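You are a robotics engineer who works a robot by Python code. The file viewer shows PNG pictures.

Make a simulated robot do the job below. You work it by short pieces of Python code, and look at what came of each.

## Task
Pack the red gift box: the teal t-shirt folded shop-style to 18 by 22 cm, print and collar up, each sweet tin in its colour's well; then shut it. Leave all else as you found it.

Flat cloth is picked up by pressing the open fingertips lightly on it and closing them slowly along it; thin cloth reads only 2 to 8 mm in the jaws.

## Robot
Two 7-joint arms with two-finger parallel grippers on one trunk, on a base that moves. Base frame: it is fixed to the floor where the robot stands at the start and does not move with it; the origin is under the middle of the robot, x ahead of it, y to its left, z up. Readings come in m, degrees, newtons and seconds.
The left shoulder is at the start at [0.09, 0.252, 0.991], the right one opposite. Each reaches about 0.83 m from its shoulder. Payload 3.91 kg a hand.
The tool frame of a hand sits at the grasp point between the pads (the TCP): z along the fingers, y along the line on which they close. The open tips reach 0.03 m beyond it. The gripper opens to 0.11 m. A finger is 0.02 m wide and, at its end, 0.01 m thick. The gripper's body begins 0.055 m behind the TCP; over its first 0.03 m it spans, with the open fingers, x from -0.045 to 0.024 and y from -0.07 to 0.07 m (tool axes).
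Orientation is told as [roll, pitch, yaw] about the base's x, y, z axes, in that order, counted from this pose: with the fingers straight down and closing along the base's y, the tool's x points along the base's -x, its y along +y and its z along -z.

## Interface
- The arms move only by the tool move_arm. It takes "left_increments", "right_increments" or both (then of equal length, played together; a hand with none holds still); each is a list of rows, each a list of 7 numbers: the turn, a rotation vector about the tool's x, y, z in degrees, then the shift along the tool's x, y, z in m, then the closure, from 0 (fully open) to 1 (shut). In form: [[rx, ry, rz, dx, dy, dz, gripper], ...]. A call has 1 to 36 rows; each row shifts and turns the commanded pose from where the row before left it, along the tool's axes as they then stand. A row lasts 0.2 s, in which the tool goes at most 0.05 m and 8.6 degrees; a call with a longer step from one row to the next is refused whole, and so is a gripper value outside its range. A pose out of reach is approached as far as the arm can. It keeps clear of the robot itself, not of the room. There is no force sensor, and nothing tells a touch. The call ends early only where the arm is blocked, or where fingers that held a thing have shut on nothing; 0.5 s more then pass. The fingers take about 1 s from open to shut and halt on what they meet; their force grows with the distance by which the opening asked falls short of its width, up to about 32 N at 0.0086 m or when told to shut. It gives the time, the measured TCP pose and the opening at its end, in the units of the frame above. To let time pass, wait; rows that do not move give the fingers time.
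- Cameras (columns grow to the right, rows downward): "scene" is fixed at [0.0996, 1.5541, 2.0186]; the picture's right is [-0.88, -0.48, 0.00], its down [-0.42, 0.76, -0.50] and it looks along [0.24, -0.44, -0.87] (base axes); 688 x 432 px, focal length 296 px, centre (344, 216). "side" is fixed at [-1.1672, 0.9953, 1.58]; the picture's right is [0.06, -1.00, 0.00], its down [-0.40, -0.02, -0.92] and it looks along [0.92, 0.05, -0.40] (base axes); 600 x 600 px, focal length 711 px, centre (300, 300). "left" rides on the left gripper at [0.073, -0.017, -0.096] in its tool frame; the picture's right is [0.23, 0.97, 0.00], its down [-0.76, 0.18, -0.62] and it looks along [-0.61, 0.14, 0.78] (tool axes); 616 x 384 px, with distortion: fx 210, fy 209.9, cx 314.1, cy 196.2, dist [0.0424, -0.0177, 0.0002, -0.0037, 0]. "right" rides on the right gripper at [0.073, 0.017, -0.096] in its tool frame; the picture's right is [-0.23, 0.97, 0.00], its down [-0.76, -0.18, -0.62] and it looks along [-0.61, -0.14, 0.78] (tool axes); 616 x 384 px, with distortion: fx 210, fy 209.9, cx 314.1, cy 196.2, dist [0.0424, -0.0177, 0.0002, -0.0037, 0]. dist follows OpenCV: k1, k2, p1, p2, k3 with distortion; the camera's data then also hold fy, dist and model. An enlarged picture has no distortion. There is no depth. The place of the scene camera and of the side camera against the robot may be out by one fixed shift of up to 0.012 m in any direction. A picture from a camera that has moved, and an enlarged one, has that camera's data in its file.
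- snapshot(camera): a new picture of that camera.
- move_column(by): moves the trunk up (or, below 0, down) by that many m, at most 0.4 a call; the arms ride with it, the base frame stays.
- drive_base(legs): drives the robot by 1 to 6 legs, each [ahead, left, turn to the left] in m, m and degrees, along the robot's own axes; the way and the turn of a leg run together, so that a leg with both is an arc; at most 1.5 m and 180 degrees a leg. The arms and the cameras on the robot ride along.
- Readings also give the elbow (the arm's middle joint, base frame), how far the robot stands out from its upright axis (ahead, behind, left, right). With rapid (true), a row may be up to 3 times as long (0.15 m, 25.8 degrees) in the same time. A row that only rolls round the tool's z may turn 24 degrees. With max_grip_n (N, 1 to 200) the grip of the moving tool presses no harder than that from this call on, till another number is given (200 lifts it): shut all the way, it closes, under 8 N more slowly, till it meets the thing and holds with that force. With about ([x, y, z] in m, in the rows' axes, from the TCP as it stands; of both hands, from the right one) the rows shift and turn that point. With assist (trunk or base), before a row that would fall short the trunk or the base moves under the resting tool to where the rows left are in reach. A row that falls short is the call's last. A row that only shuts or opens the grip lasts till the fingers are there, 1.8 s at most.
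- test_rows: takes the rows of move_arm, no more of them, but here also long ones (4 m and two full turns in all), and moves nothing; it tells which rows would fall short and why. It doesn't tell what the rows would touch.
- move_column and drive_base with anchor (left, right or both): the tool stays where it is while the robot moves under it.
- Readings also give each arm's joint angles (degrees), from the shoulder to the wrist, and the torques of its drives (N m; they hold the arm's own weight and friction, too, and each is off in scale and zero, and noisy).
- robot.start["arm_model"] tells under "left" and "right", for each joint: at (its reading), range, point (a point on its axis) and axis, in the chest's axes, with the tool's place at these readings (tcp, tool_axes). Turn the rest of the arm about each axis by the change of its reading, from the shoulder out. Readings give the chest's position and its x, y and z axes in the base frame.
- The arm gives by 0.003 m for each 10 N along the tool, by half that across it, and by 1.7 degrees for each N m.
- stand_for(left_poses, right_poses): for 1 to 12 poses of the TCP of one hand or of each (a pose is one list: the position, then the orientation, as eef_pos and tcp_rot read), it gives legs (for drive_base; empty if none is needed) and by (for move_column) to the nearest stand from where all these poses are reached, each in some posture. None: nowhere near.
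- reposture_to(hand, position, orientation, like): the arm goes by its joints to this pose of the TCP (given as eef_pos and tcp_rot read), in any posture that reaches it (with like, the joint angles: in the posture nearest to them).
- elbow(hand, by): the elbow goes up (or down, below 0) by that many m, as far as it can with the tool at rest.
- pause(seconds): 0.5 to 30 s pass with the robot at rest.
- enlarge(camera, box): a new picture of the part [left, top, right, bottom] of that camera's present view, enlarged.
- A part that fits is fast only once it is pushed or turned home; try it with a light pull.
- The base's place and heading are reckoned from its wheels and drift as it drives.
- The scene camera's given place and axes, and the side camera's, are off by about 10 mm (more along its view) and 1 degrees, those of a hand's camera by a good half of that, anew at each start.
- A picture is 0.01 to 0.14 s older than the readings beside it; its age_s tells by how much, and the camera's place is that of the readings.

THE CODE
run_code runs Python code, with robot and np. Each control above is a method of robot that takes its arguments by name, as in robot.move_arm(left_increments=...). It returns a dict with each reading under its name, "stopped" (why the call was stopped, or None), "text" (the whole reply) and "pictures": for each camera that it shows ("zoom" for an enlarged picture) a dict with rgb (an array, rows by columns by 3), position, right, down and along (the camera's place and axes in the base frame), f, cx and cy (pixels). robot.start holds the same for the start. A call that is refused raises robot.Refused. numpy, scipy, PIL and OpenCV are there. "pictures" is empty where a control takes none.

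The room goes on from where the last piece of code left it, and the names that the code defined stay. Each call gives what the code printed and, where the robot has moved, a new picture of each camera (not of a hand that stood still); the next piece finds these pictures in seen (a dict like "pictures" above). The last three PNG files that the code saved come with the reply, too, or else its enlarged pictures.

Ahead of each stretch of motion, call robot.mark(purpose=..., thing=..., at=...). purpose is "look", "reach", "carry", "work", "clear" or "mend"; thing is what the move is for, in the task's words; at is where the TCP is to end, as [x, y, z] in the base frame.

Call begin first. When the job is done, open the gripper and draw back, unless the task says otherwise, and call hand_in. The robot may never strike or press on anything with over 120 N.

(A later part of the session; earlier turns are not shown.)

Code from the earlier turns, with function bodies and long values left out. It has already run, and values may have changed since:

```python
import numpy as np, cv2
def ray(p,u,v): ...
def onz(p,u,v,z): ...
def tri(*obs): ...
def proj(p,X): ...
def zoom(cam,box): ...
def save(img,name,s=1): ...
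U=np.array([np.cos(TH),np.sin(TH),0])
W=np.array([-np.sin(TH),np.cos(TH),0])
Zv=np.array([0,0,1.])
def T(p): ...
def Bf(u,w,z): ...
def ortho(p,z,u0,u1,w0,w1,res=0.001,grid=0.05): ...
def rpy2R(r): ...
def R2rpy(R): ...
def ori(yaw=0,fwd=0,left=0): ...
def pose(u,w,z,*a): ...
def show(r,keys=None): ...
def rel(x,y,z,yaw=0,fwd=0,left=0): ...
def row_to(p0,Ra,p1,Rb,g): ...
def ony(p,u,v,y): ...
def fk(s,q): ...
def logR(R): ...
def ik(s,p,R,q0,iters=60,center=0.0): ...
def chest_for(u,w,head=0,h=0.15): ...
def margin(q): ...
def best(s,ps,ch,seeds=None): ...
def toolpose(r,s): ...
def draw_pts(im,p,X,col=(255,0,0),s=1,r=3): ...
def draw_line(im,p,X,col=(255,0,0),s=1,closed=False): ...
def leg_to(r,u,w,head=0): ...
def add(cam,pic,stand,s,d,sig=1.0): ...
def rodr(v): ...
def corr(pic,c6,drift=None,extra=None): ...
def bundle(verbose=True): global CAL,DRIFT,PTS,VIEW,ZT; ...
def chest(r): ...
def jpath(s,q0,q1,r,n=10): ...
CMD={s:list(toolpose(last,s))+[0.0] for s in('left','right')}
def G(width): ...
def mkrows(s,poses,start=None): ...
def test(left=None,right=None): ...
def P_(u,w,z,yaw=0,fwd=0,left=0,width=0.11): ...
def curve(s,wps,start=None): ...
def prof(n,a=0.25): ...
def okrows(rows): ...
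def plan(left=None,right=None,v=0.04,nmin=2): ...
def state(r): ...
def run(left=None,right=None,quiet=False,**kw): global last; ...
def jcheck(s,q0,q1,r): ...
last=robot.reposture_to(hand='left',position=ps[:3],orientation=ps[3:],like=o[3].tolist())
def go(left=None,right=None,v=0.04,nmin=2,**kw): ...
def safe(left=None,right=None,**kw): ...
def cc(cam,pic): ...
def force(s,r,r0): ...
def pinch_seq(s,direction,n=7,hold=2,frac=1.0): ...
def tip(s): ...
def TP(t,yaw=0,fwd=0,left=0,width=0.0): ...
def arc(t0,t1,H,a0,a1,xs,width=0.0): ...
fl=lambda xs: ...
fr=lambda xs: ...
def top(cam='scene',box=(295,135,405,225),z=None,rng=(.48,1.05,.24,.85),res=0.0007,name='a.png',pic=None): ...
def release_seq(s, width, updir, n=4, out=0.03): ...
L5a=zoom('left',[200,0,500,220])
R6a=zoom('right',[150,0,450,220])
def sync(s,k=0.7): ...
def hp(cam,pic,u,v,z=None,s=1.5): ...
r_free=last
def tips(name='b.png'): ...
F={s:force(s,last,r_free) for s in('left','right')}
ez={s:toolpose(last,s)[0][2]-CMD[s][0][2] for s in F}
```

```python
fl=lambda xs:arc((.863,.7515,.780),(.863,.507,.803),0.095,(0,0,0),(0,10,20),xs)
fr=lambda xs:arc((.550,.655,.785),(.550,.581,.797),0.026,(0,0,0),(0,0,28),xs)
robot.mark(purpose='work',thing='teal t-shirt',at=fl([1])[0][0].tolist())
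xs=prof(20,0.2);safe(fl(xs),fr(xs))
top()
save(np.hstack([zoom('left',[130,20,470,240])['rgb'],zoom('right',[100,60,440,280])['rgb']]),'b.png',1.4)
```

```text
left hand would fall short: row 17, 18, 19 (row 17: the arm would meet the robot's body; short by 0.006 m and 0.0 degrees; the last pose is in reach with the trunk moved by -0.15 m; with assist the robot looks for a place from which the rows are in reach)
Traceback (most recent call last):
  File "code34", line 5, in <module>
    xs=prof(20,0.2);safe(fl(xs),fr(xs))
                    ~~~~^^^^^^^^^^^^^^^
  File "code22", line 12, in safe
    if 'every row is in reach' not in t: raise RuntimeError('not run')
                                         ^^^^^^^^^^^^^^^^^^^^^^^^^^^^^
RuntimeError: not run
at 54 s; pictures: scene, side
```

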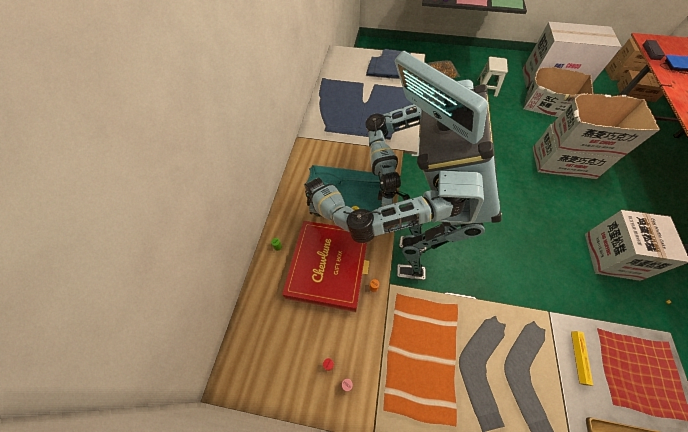

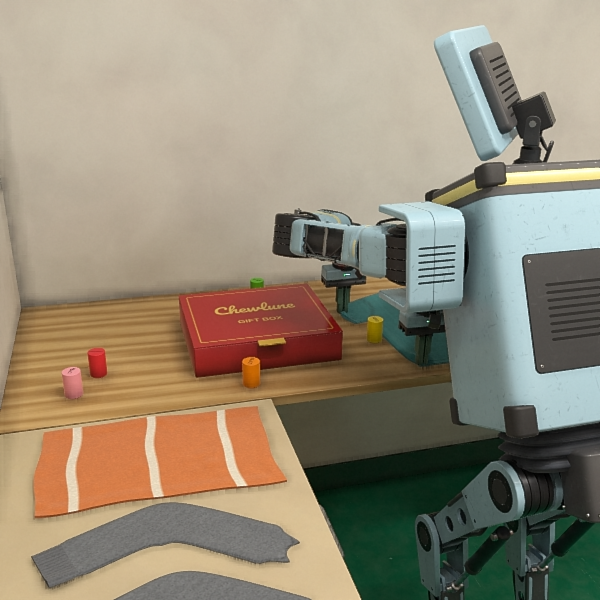

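```python
xs=prof(20,0.2)
for a in((0,10,14),(0,5,10),(0,5,5),(0,0,0)):
    fl=lambda xs,a=a:arc((.863,.7515,.780),(.863,.507,.803),0.095,(0,0,0),a,xs)
    print(a)
    if 'every row' in test(fl(xs),fr(xs)): break
safe(fl(xs),fr(xs))
top()
save(np.hstack([zoom('left',[130,20,470,240])['rgb'],zoom('right',[100,60,440,280])['rgb']]),'b.png',1.4)
```

```text
(0, 10, 14)
every row is in reach
every row is in reach
left [0.858  0.5004 0.8322] err mm [0.2 0.6 0.5] rot err [-0.   0.1  0. ] w 0.0045 q [109.5, -13.6, -105.2, 45.9, 78.7, -82.8, 61.7] tau [15.55, -1.63, 3.41, 0.48, -0.16, -0.05, 0.04]
right [0.5501 0.5672 0.8232] err mm [ 0.1  0.3 -0.3] rot err [-0.2  0.2  0. ] w 0.0016 q [91.5, 26.9, -98.4, 132.5, 51.5, -64.5, 108.9] tau [15.01, -0.2, 4.36, 5.61, -0.17, 0.4, -0.03]
stopped None t 58.2 chest z 1.146
at 58 s; pictures: scene, right, left, side, a.png, b.png
```

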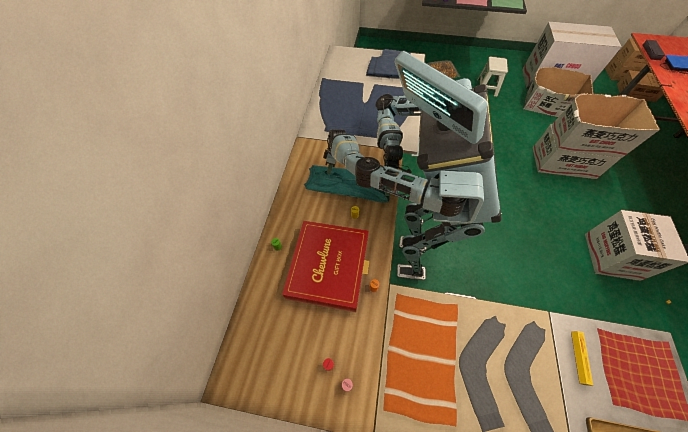

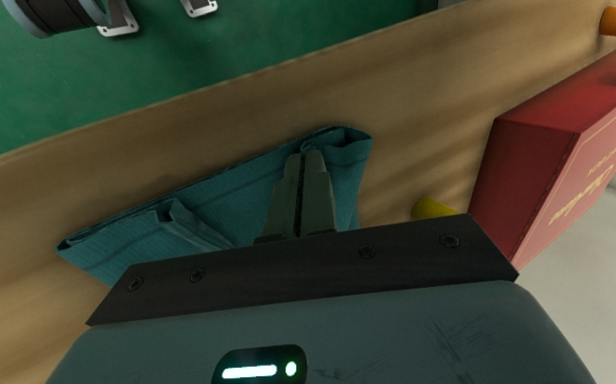

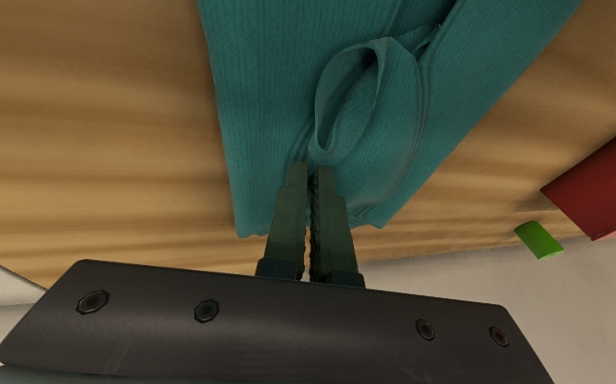

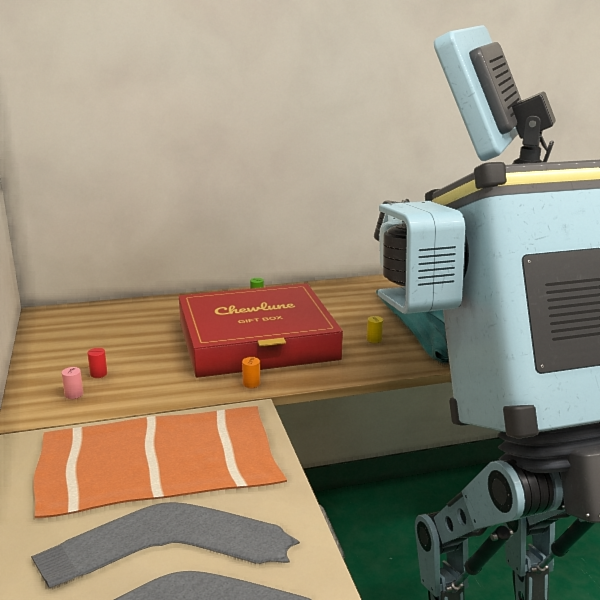

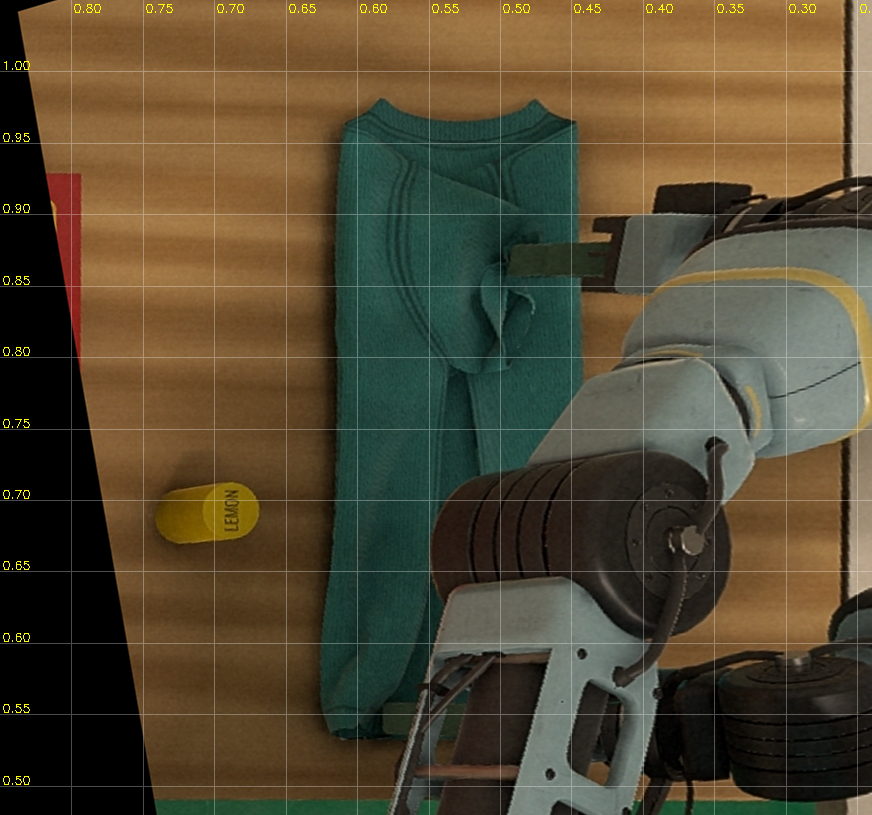

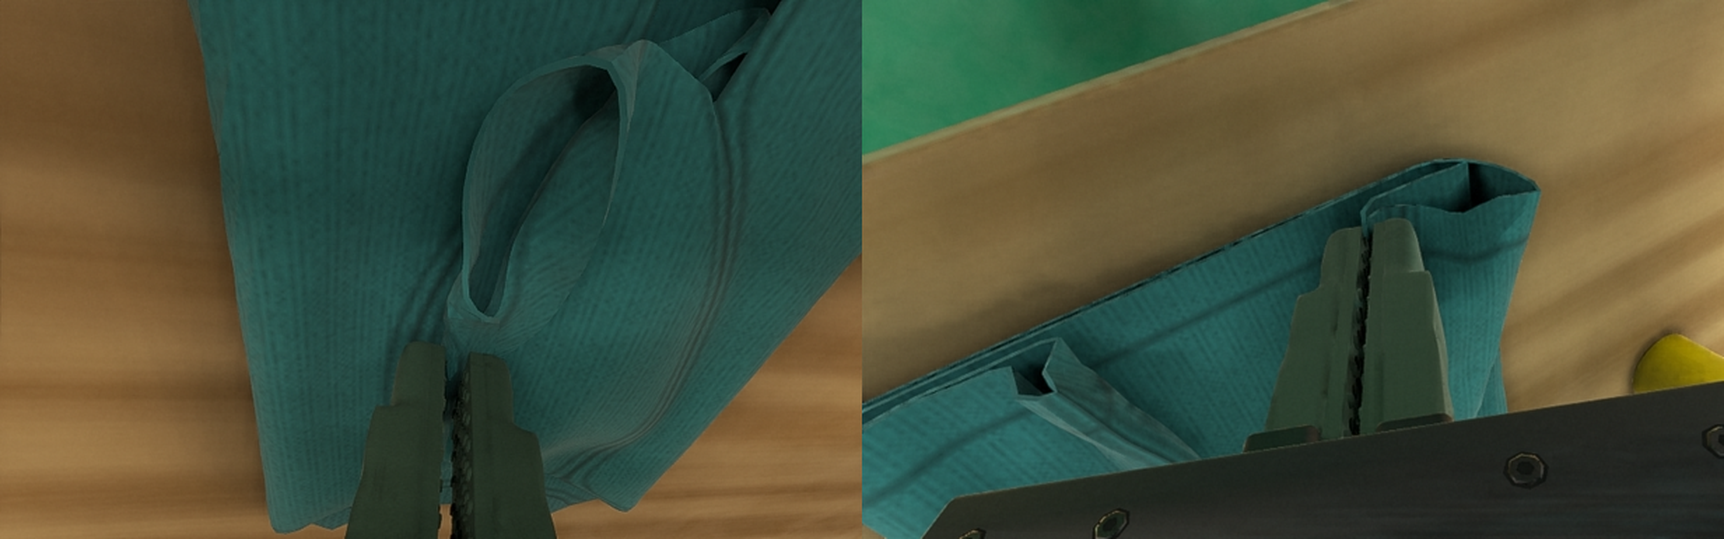

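```python
pl_=cc('left',seen['left']);pr_=cc('right',seen['right']);ps_=cc('scene',zoom('scene',(295,135,405,225)))
ims=[ortho(p,z,.50,1.0,.40,.68,0.0006,0.02) for p,z in((ps_,ZT+.004),(pl_,.784),(pr_,.788))]
save(np.hstack(ims),'a.png')
save(zoom('side',[365,270,465,370]),'b.png',1.5)
```

```text
at 58 s; pictures: a.png, b.png
```

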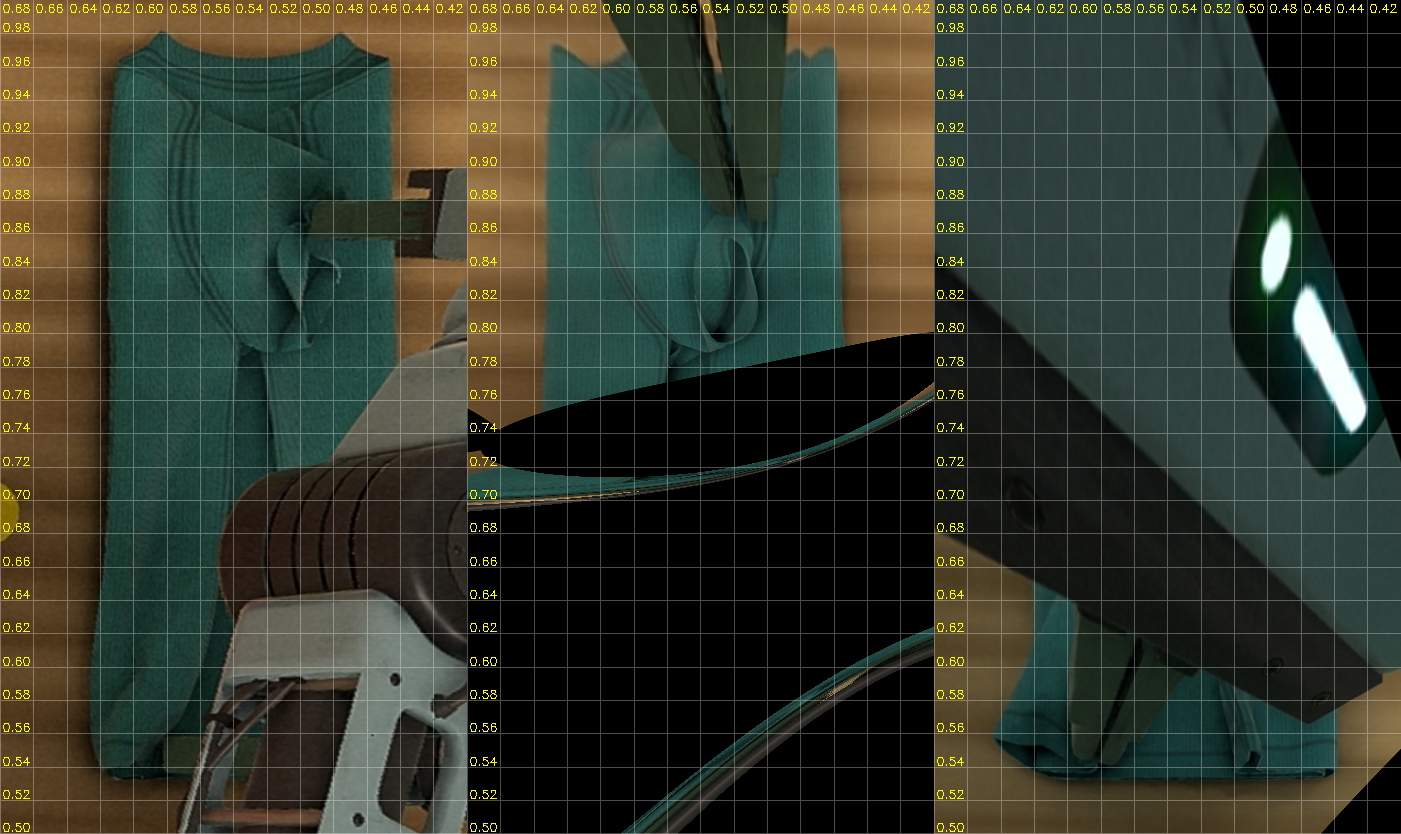

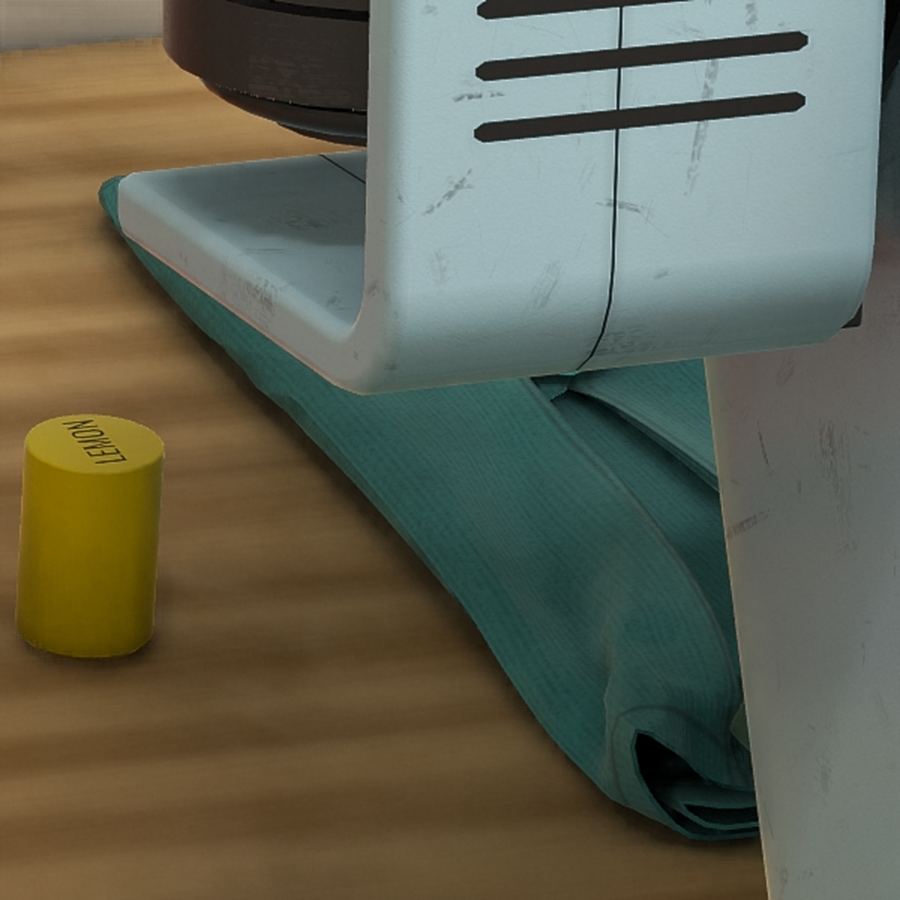

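```python
xs=prof(7)
a=(0,10,14)
sq=arc((.863,.507,.803),(.863,.527,.803),0.025,a,a,xs)
robot.mark(purpose='work',thing='teal t-shirt',at=sq[-1][0].tolist())
safe(left=sq)
pl_=cc('left',seen['left'] if False else last['pictures']['left']);ps_=cc('scene',zoom('scene',(295,135,405,225)))
save(np.hstack([ortho(p,z,.50,1.0,.40,.68,0.0006,0.02) for p,z in((ps_,ZT+.004),(pl_,.784))]),'a.png')
```

```text
every row is in reach
left [0.858  0.5197 0.8325] err mm [ 0.2 -0.2  0.8] rot err [-0.1  0.1  0. ] w 0.0045 q [111.0, -9.6, -106.7, 51.9, 79.8, -82.0, 63.6] tau [14.92, -0.78, 2.89, 0.34, -0.2, -0.12, 0.03]
right [0.5501 0.5672 0.8233] err mm [ 0.1  0.3 -0.2] rot err [-0.2  0.2  0. ] w 0.0016 q [91.5, 26.8, -98.3, 132.6, 51.6, -64.6, 108.9] tau [15.71, -0.48, 4.41, 5.43, -0.15, 0.44, -0.02]
stopped None t 60.1 chest z 1.1455
Traceback (most recent call last):
  File "code37", line 7, in <module>
    pl_=cc('left',seen['left'] if False else last['pictures']['left']);ps_=cc('scene',zoom('scene',(295,135,405,225)))
                                             ~~~~~~~~~~~~~~~~^^^^^^^^
KeyError: 'left'
at 60 s; pictures: scene, left, side
```

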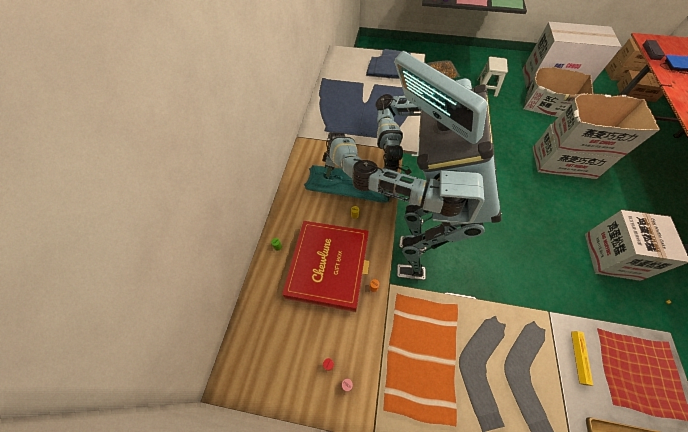

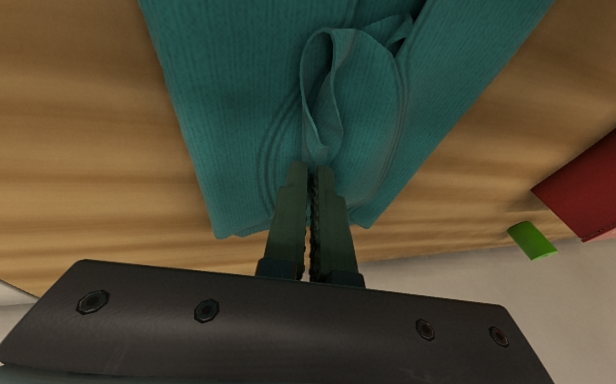

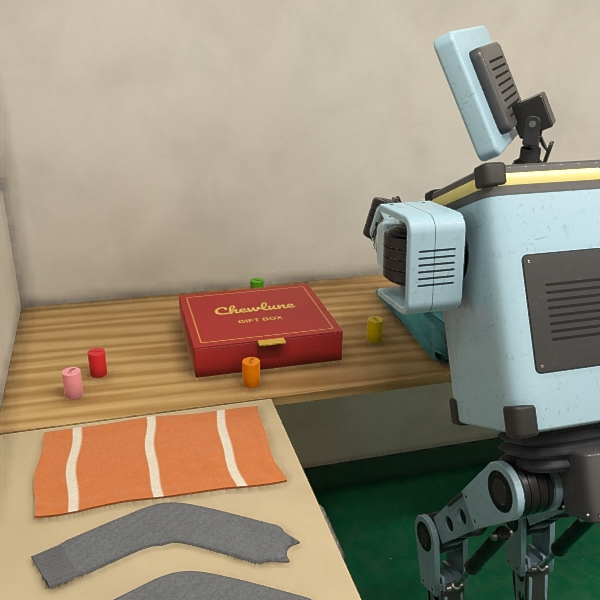

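```python
def snap(c): return robot.snapshot(camera=c)['pictures'][c]
pl_=cc('left',seen['left']);ps_=cc('scene',zoom('scene',(295,135,405,225)))
save(np.hstack([ortho(p,z,.50,1.0,.40,.68,0.0006,0.02) for p,z in((ps_,ZT+.004),(pl_,.784))]),'a.png')
```

```text
at 60 s; pictures: a.png
```

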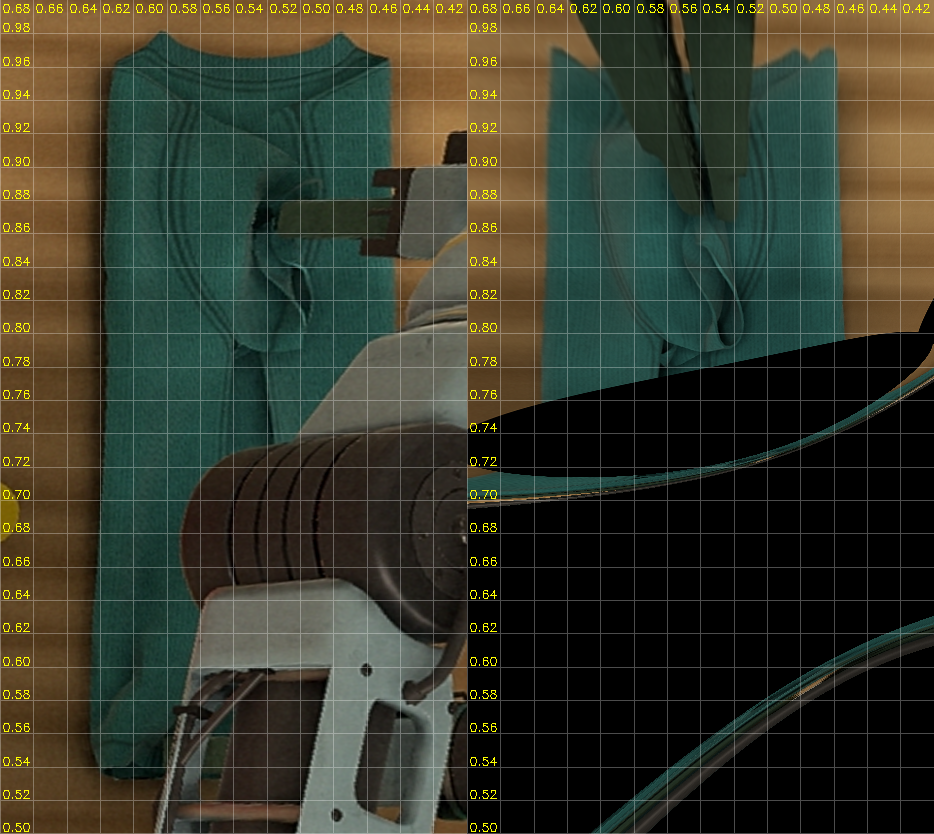

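```python
def line(t0,t1,a0,a1,w0,w1,n):
    t0,t1,a0,a1=map(np.array,(t0,t1,a0,a1))
    return [TP(t0+(t1-t0)*x,*(a0+(a1-a0)*x),width=w0+(w1-w0)*x) for x in np.arange(1,n+1)/n]
sl=line((.863,.527,.803),(.863,.517,.800),(0,10,14),(0,8,8),.008,.022,3)+line((.863,.517,.800),(.858,.468,.796),(0,8,8),(0,5,0),.022,.022,6)+line((.858,.468,.796),(.858,.462,.845),(0,5,0),(0,5,0),.022,.022,3)
sr=line((.550,.581,.797),(.550,.571,.799),(0,0,28),(0,0,14),.006,.02,3)+line((.550,.571,.799),(.550,.550,.796),(0,0,14),(0,0,3),.02,.02,6)+line((.550,.550,.796),(.550,.548,.84),(0,0,3),(0,0,0),.02,.02,3)
robot.mark(purpose='clear',thing='teal t-shirt',at=sl[-1][0].tolist())
safe(sl,sr)
top()
save(np.hstack([zoom('left',[150,0,500,230])['rgb'],zoom('right',[140,60,440,260])['rgb']]),'b.png',1.4)
```

```text
every row is in reach
left [0.8551 0.4621 0.8757] err mm [-0.3  0.1  0.8] rot err [-0.  -0.2 -0.1] w 0.0214 q [112.0, -11.8, -97.1, 46.9, 86.2, -79.7, 59.6] tau [14.69, -1.22, 3.27, 0.3, -0.06, 0.11, -0.01]
right [0.5496 0.5482 0.8702] err mm [-0.4  0.2  0.2] rot err [ 0.1  0.1 -0.3] w 0.0196 q [104.5, 12.2, -95.8, 128.1, 75.4, -90.8, 116.6] tau [17.95, -0.72, 4.63, 2.19, -0.08, -0.13, 0.01]
stopped None t 63.0 chest z 1.1454
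at 63 s; pictures: scene, right, left, side, a.png, b.png
```

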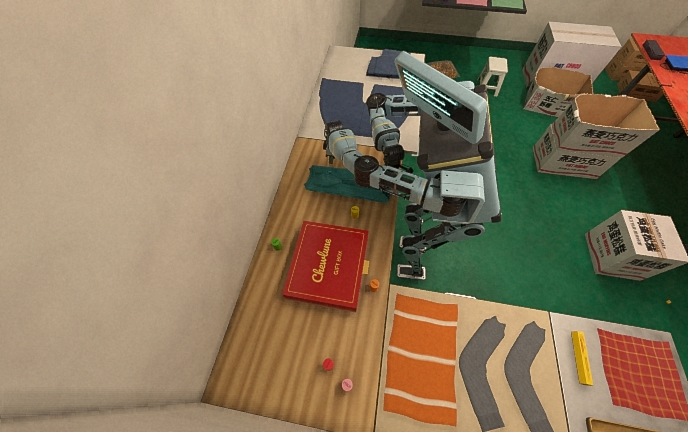

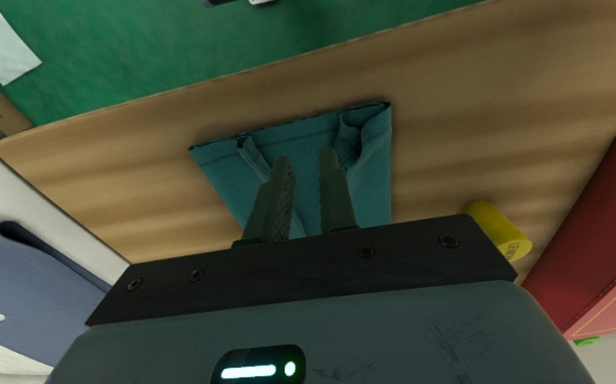

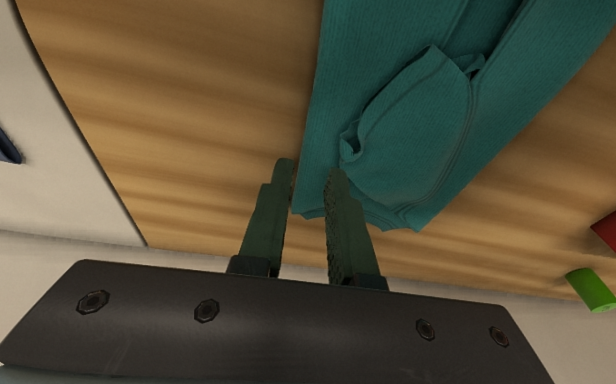

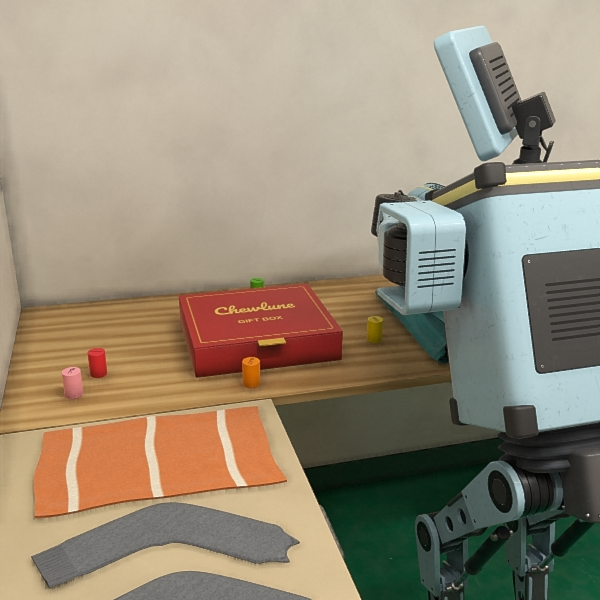

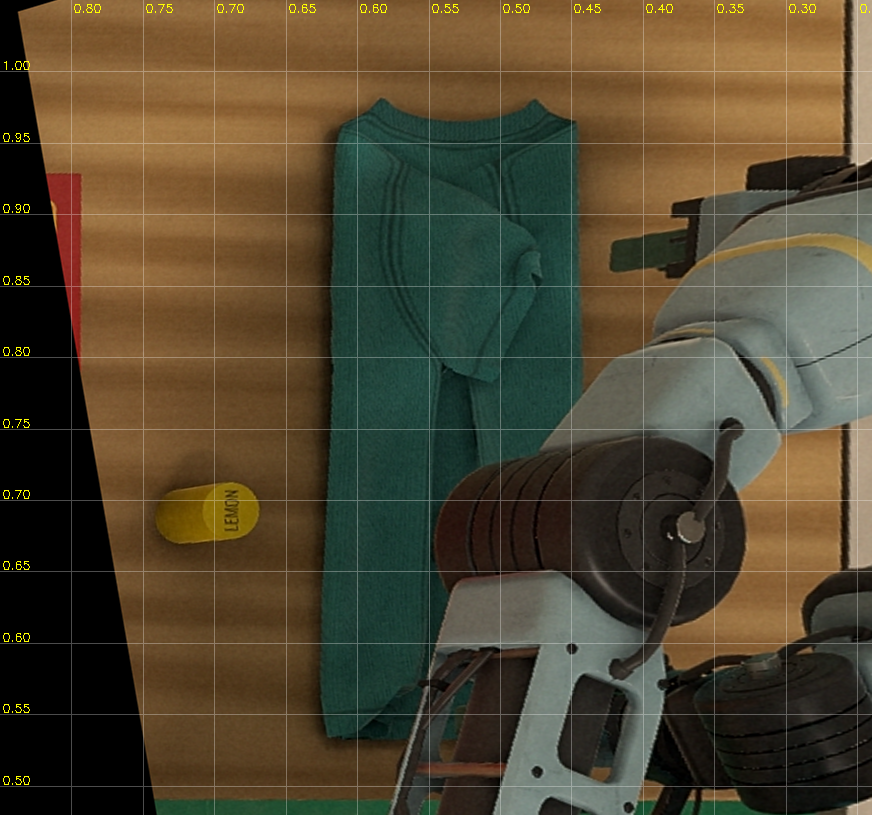

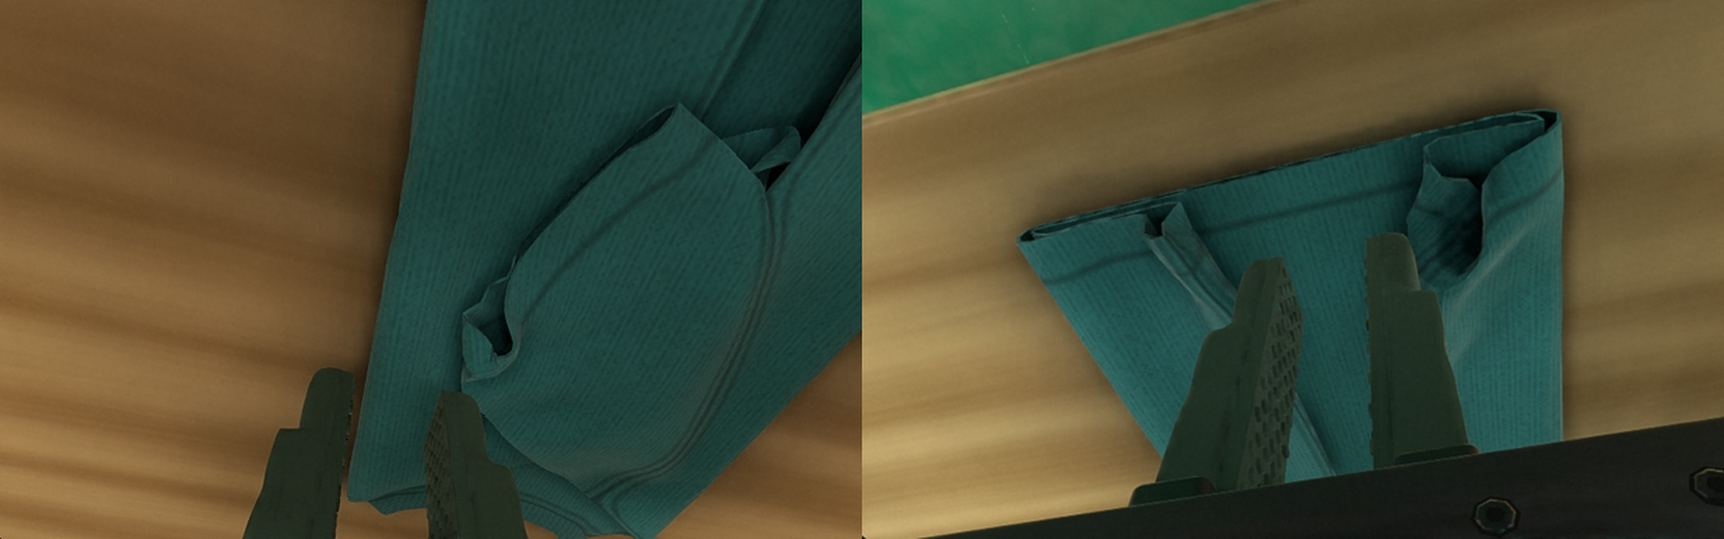

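```python
sync('left',.5);sync('right',.5)
robot.mark(purpose='reach',thing='teal t-shirt',at=Bf(.555,.62,.815).tolist())
go(left=[P_(.80,.58,.92,-20,3,-3,.034),P_(.66,.655,.91,-60,0,-8,.034),P_(.555,.628,.86,-90,0,-8,.034)],
   right=[P_(.555,.48,.89,40,0,4,.034),P_(.555,.443,.865,90,0,8,.034)],v=0.045)
L6=zoom('left',[170,30,470,250]);R7=zoom('right',[150,20,450,240])
save(np.hstack([L6['rgb'],R7['rgb']]),'b.png',1.5)
top()
```

```text
every row is in reach
left [0.5548 0.6279 0.8617] err mm [-0.2 -0.1  1.7] rot err [0.1 0.2 0.2] w 0.0335 q [110.4, 30.4, -104.1, 139.5, 70.4, -75.7, 21.5] tau [9.99, -0.31, 3.75, 2.51, 0.1, 0.34, -0.03]
right [0.5552 0.4434 0.8647] err mm [ 0.2  0.4 -0.3] rot err [-0.1  0.1  0. ] w 0.0337 q [110.6, 38.2, -104.4, 143.0, 70.2, -75.5, 16.8] tau [15.29, -0.02, 4.1, 3.29, -0.15, -0.01, -0.01]
stopped None t 66.5 chest z 1.1452
at 66 s; pictures: scene, right, left, side, b.png, a.png
```

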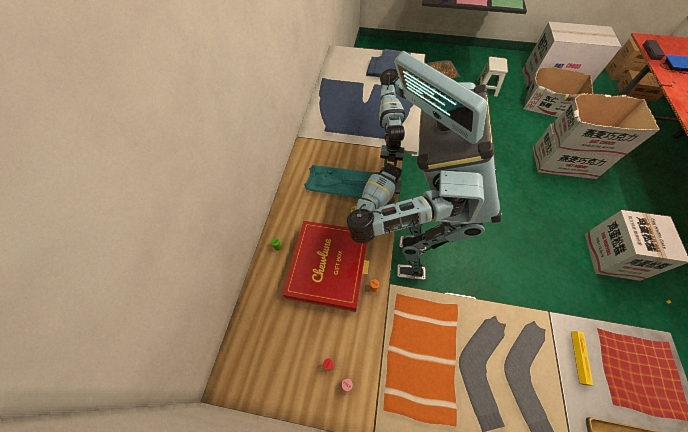

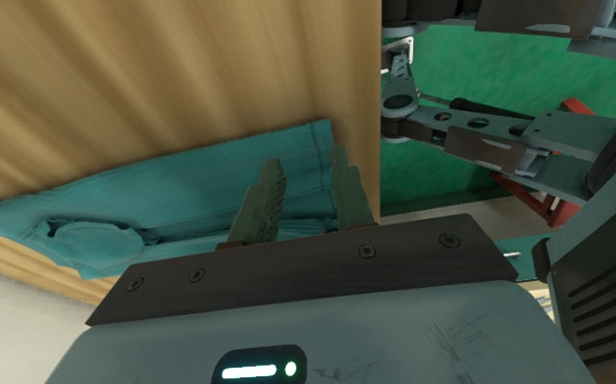

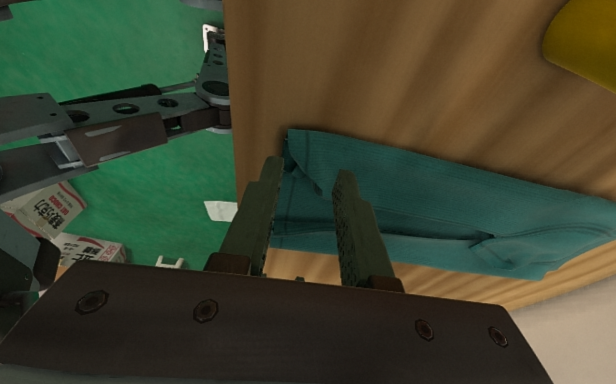

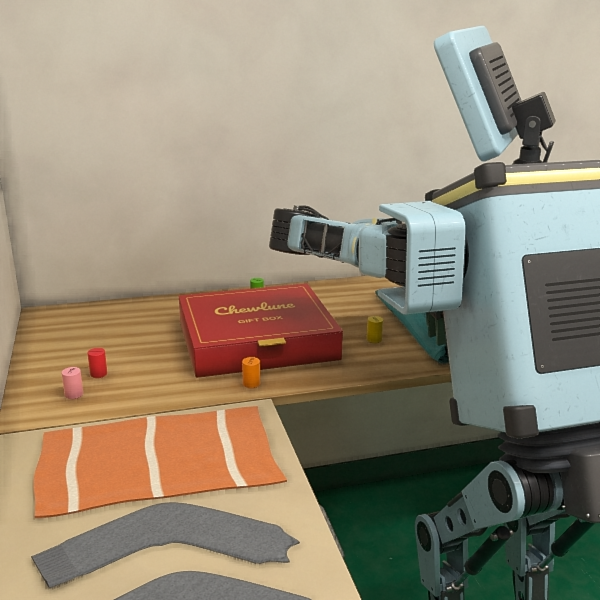

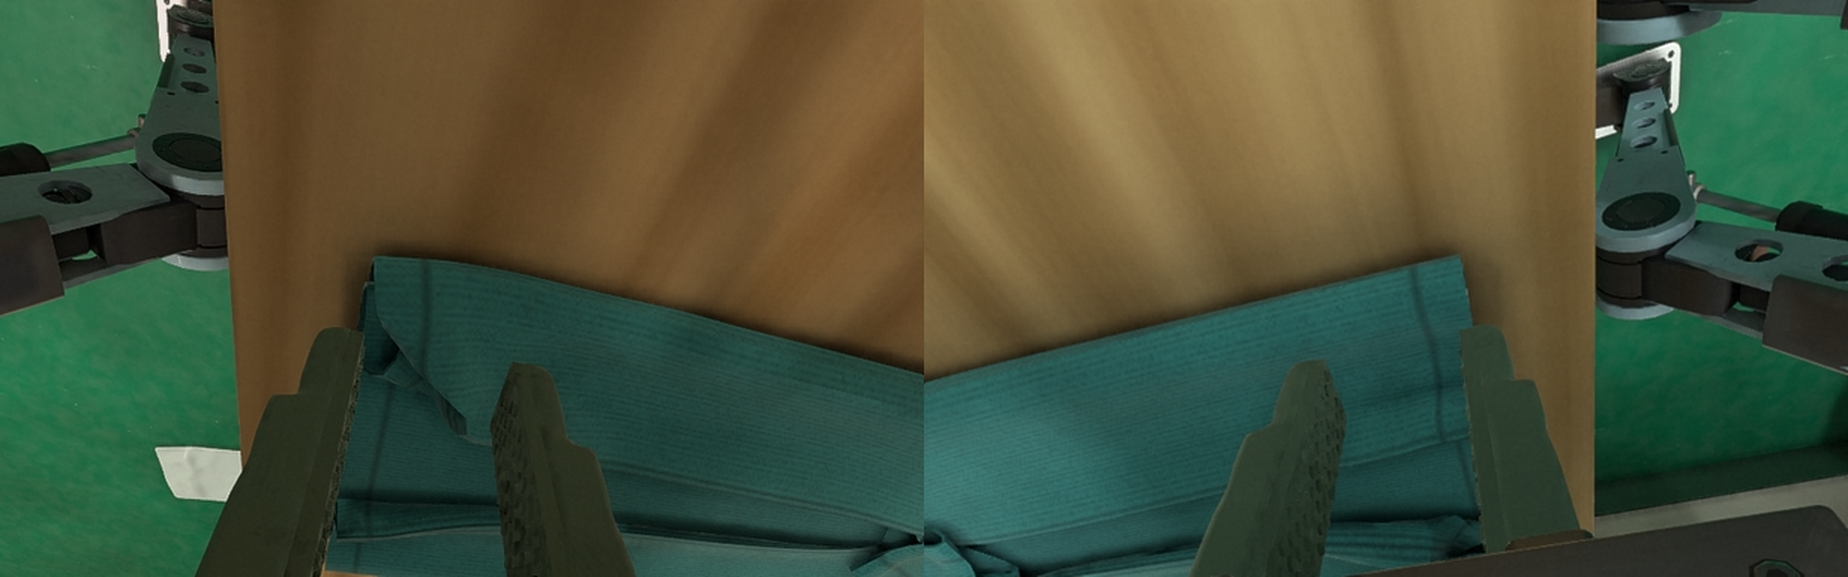

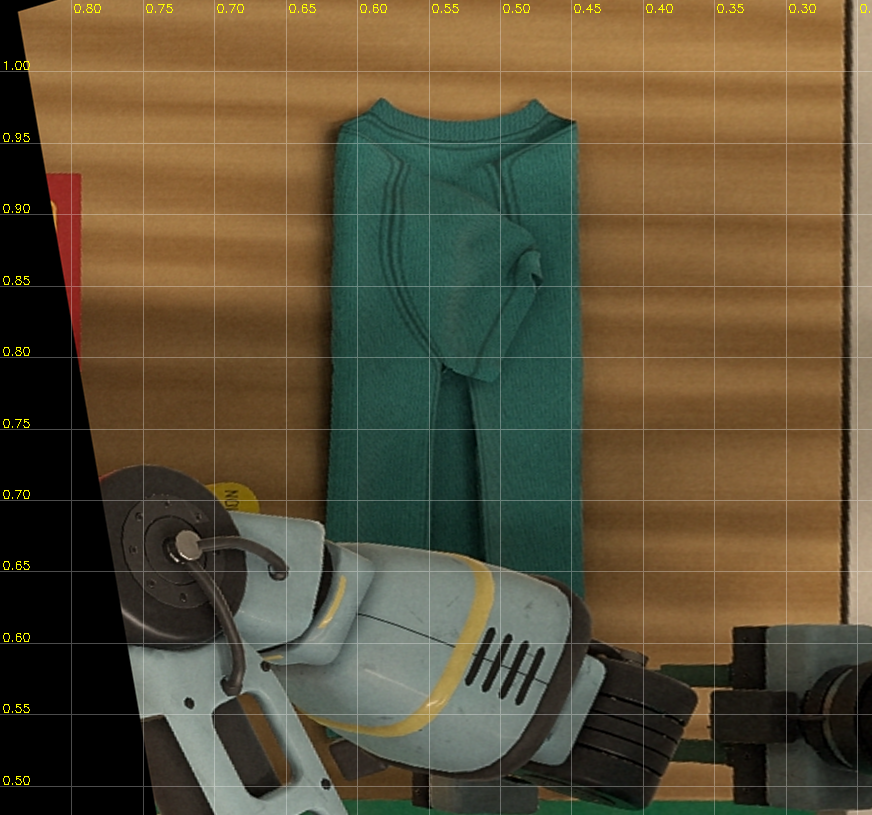

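```python
for z in(.781,.785,.789): print(z,hp('left',L6,374,257,z),hp('left',L6,600,291,z),'|',hp('right',R7,1461-924,256,z),hp('right',R7,1200-924,315,z))
```

```text
0.781 [0.5336 0.6219 0.781 ] [0.604  0.6275 0.781 ] | [0.5344 0.4461 0.781 ] [0.6256 0.4458 0.781 ]
0.785 [0.5337 0.6242 0.785 ] [0.6023 0.6297 0.785 ] | [0.5343 0.4441 0.785 ] [0.6235 0.4438 0.785 ]
0.789 [0.5339 0.6265 0.789 ] [0.6006 0.6319 0.789 ] | [0.5343 0.442  0.789 ] [0.6213 0.4418 0.789 ]
at 66 s; pictures: none, as the robot has not moved
```

```python
r_free=last
go(left=[TP((.558,.617,.805),-90,0,-8,.034),TP((.558,.617,.7795),-90,0,-8,.034)],right=[TP((.558,.451,.81),90,0,8,.034),TP((.558,.451,.7855),90,0,8,.034)],v=0.012)
def pressed():
    F={s:force(s,last,r_free) for s in('left','right')};ez={s:round(toolpose(last,s)[0][2]-CMD[s][0][2],4) for s in F};print(F,ez);return ez
ez=pressed();tips()
```

```text
every row is in reach
left [0.5579 0.621  0.8119] err mm [-0.1 -0.2  2.7] rot err [0.1 0.1 0.2] w 0.0335 q [105.4, 28.5, -109.4, 134.5, 62.4, -72.5, 20.9] tau [8.61, 0.36, 2.69, 3.19, 0.24, 0.18, -0.01]
right [0.5576 0.4479 0.8171] err mm [-0.4  1.   1.9] rot err [ 0.1 -0.1  0.1] w 0.0337 q [104.5, 37.0, -108.5, 138.6, 61.5, -73.1, 15.6] tau [12.72, 1.02, 2.43, 2.17, -0.1, -0.17, -0.04]
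stopped None t 68.0 chest z 1.1451
{'left': array([ 2.4, -2.8,  1.1]), 'right': array([0.2, 1.1, 8.2])} {'left': np.float64(0.0027), 'right': np.float64(0.0019)}
at 68 s; pictures: scene, right, left, side, b.png
```

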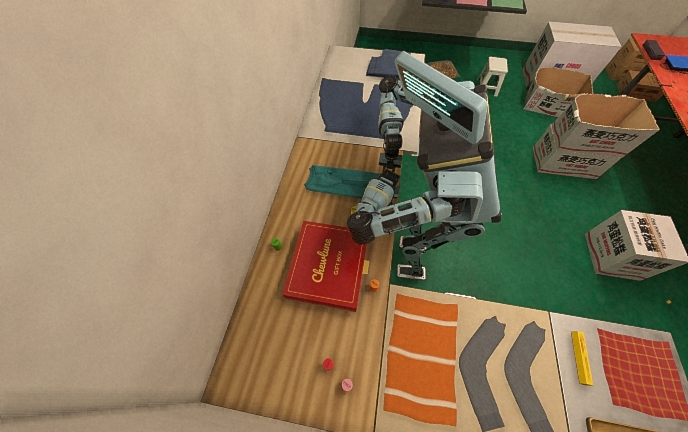

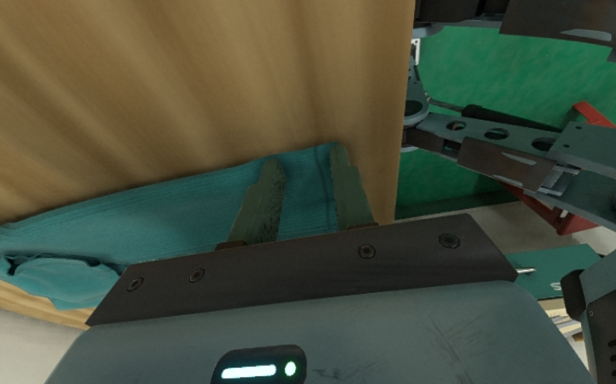

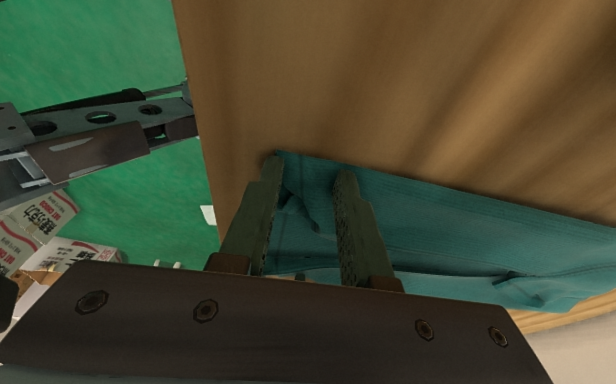

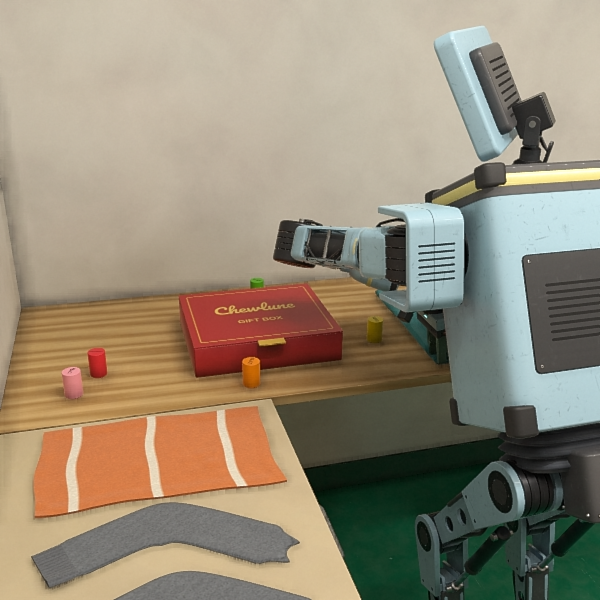

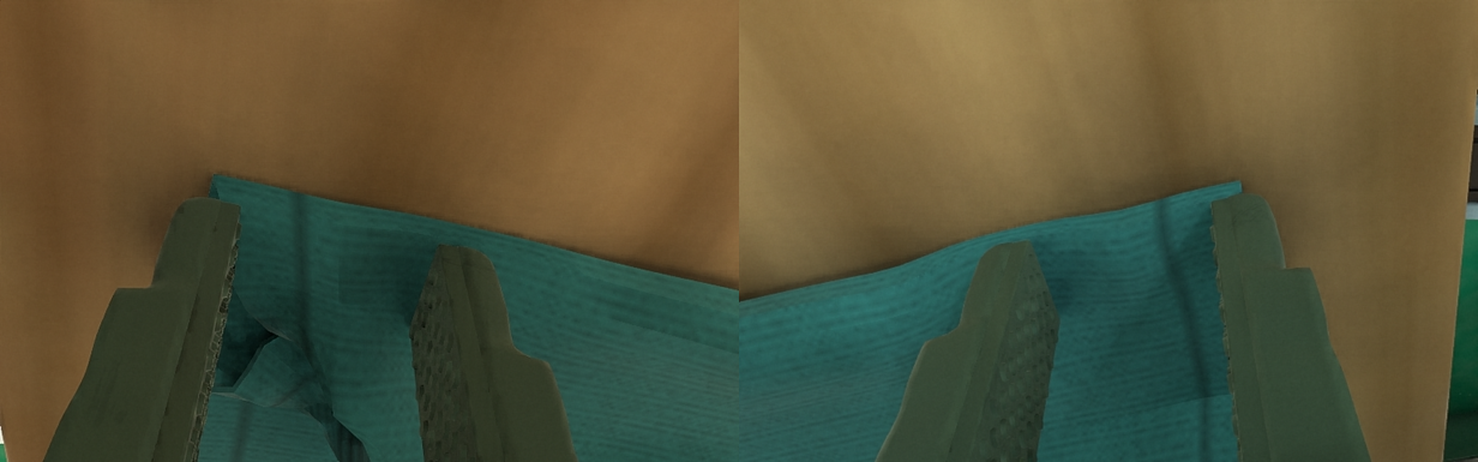

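```python
robot.mark(purpose='work',thing='teal t-shirt',at=Bf(.573,.621,.81).tolist())
sl=[(p-0.0015*Zv,R,g) for p,R,g in [tuple(CMD['left'])]+pinch_seq('left',U,8)]
sr=[tuple(CMD['right'])]+pinch_seq('right',U,8)
run(sl,sr);tips()
```

```text
left [0.5716 0.6206 0.8114] err mm [-1.4 -0.6  3.7] rot err [-0.2  0.1 -0.1] w 0.0023 q [105.9, 29.1, -108.9, 132.4, 63.9, -71.4, 17.7] tau [9.01, 0.07, 2.76, 1.64, -0.12, -0.3, -0.02]
right [0.5716 0.4475 0.8169] err mm [-1.4  0.7  1.7] rot err [ 0.1 -0.3  0.3] w 0.0032 q [105.2, 37.3, -107.9, 136.4, 63.1, -72.3, 12.9] tau [14.46, 0.81, 3.2, 1.43, -0.29, -0.28, 0.02]
stopped None t 70.8 chest z 1.1451
at 71 s; pictures: scene, right, left, side, b.png
```

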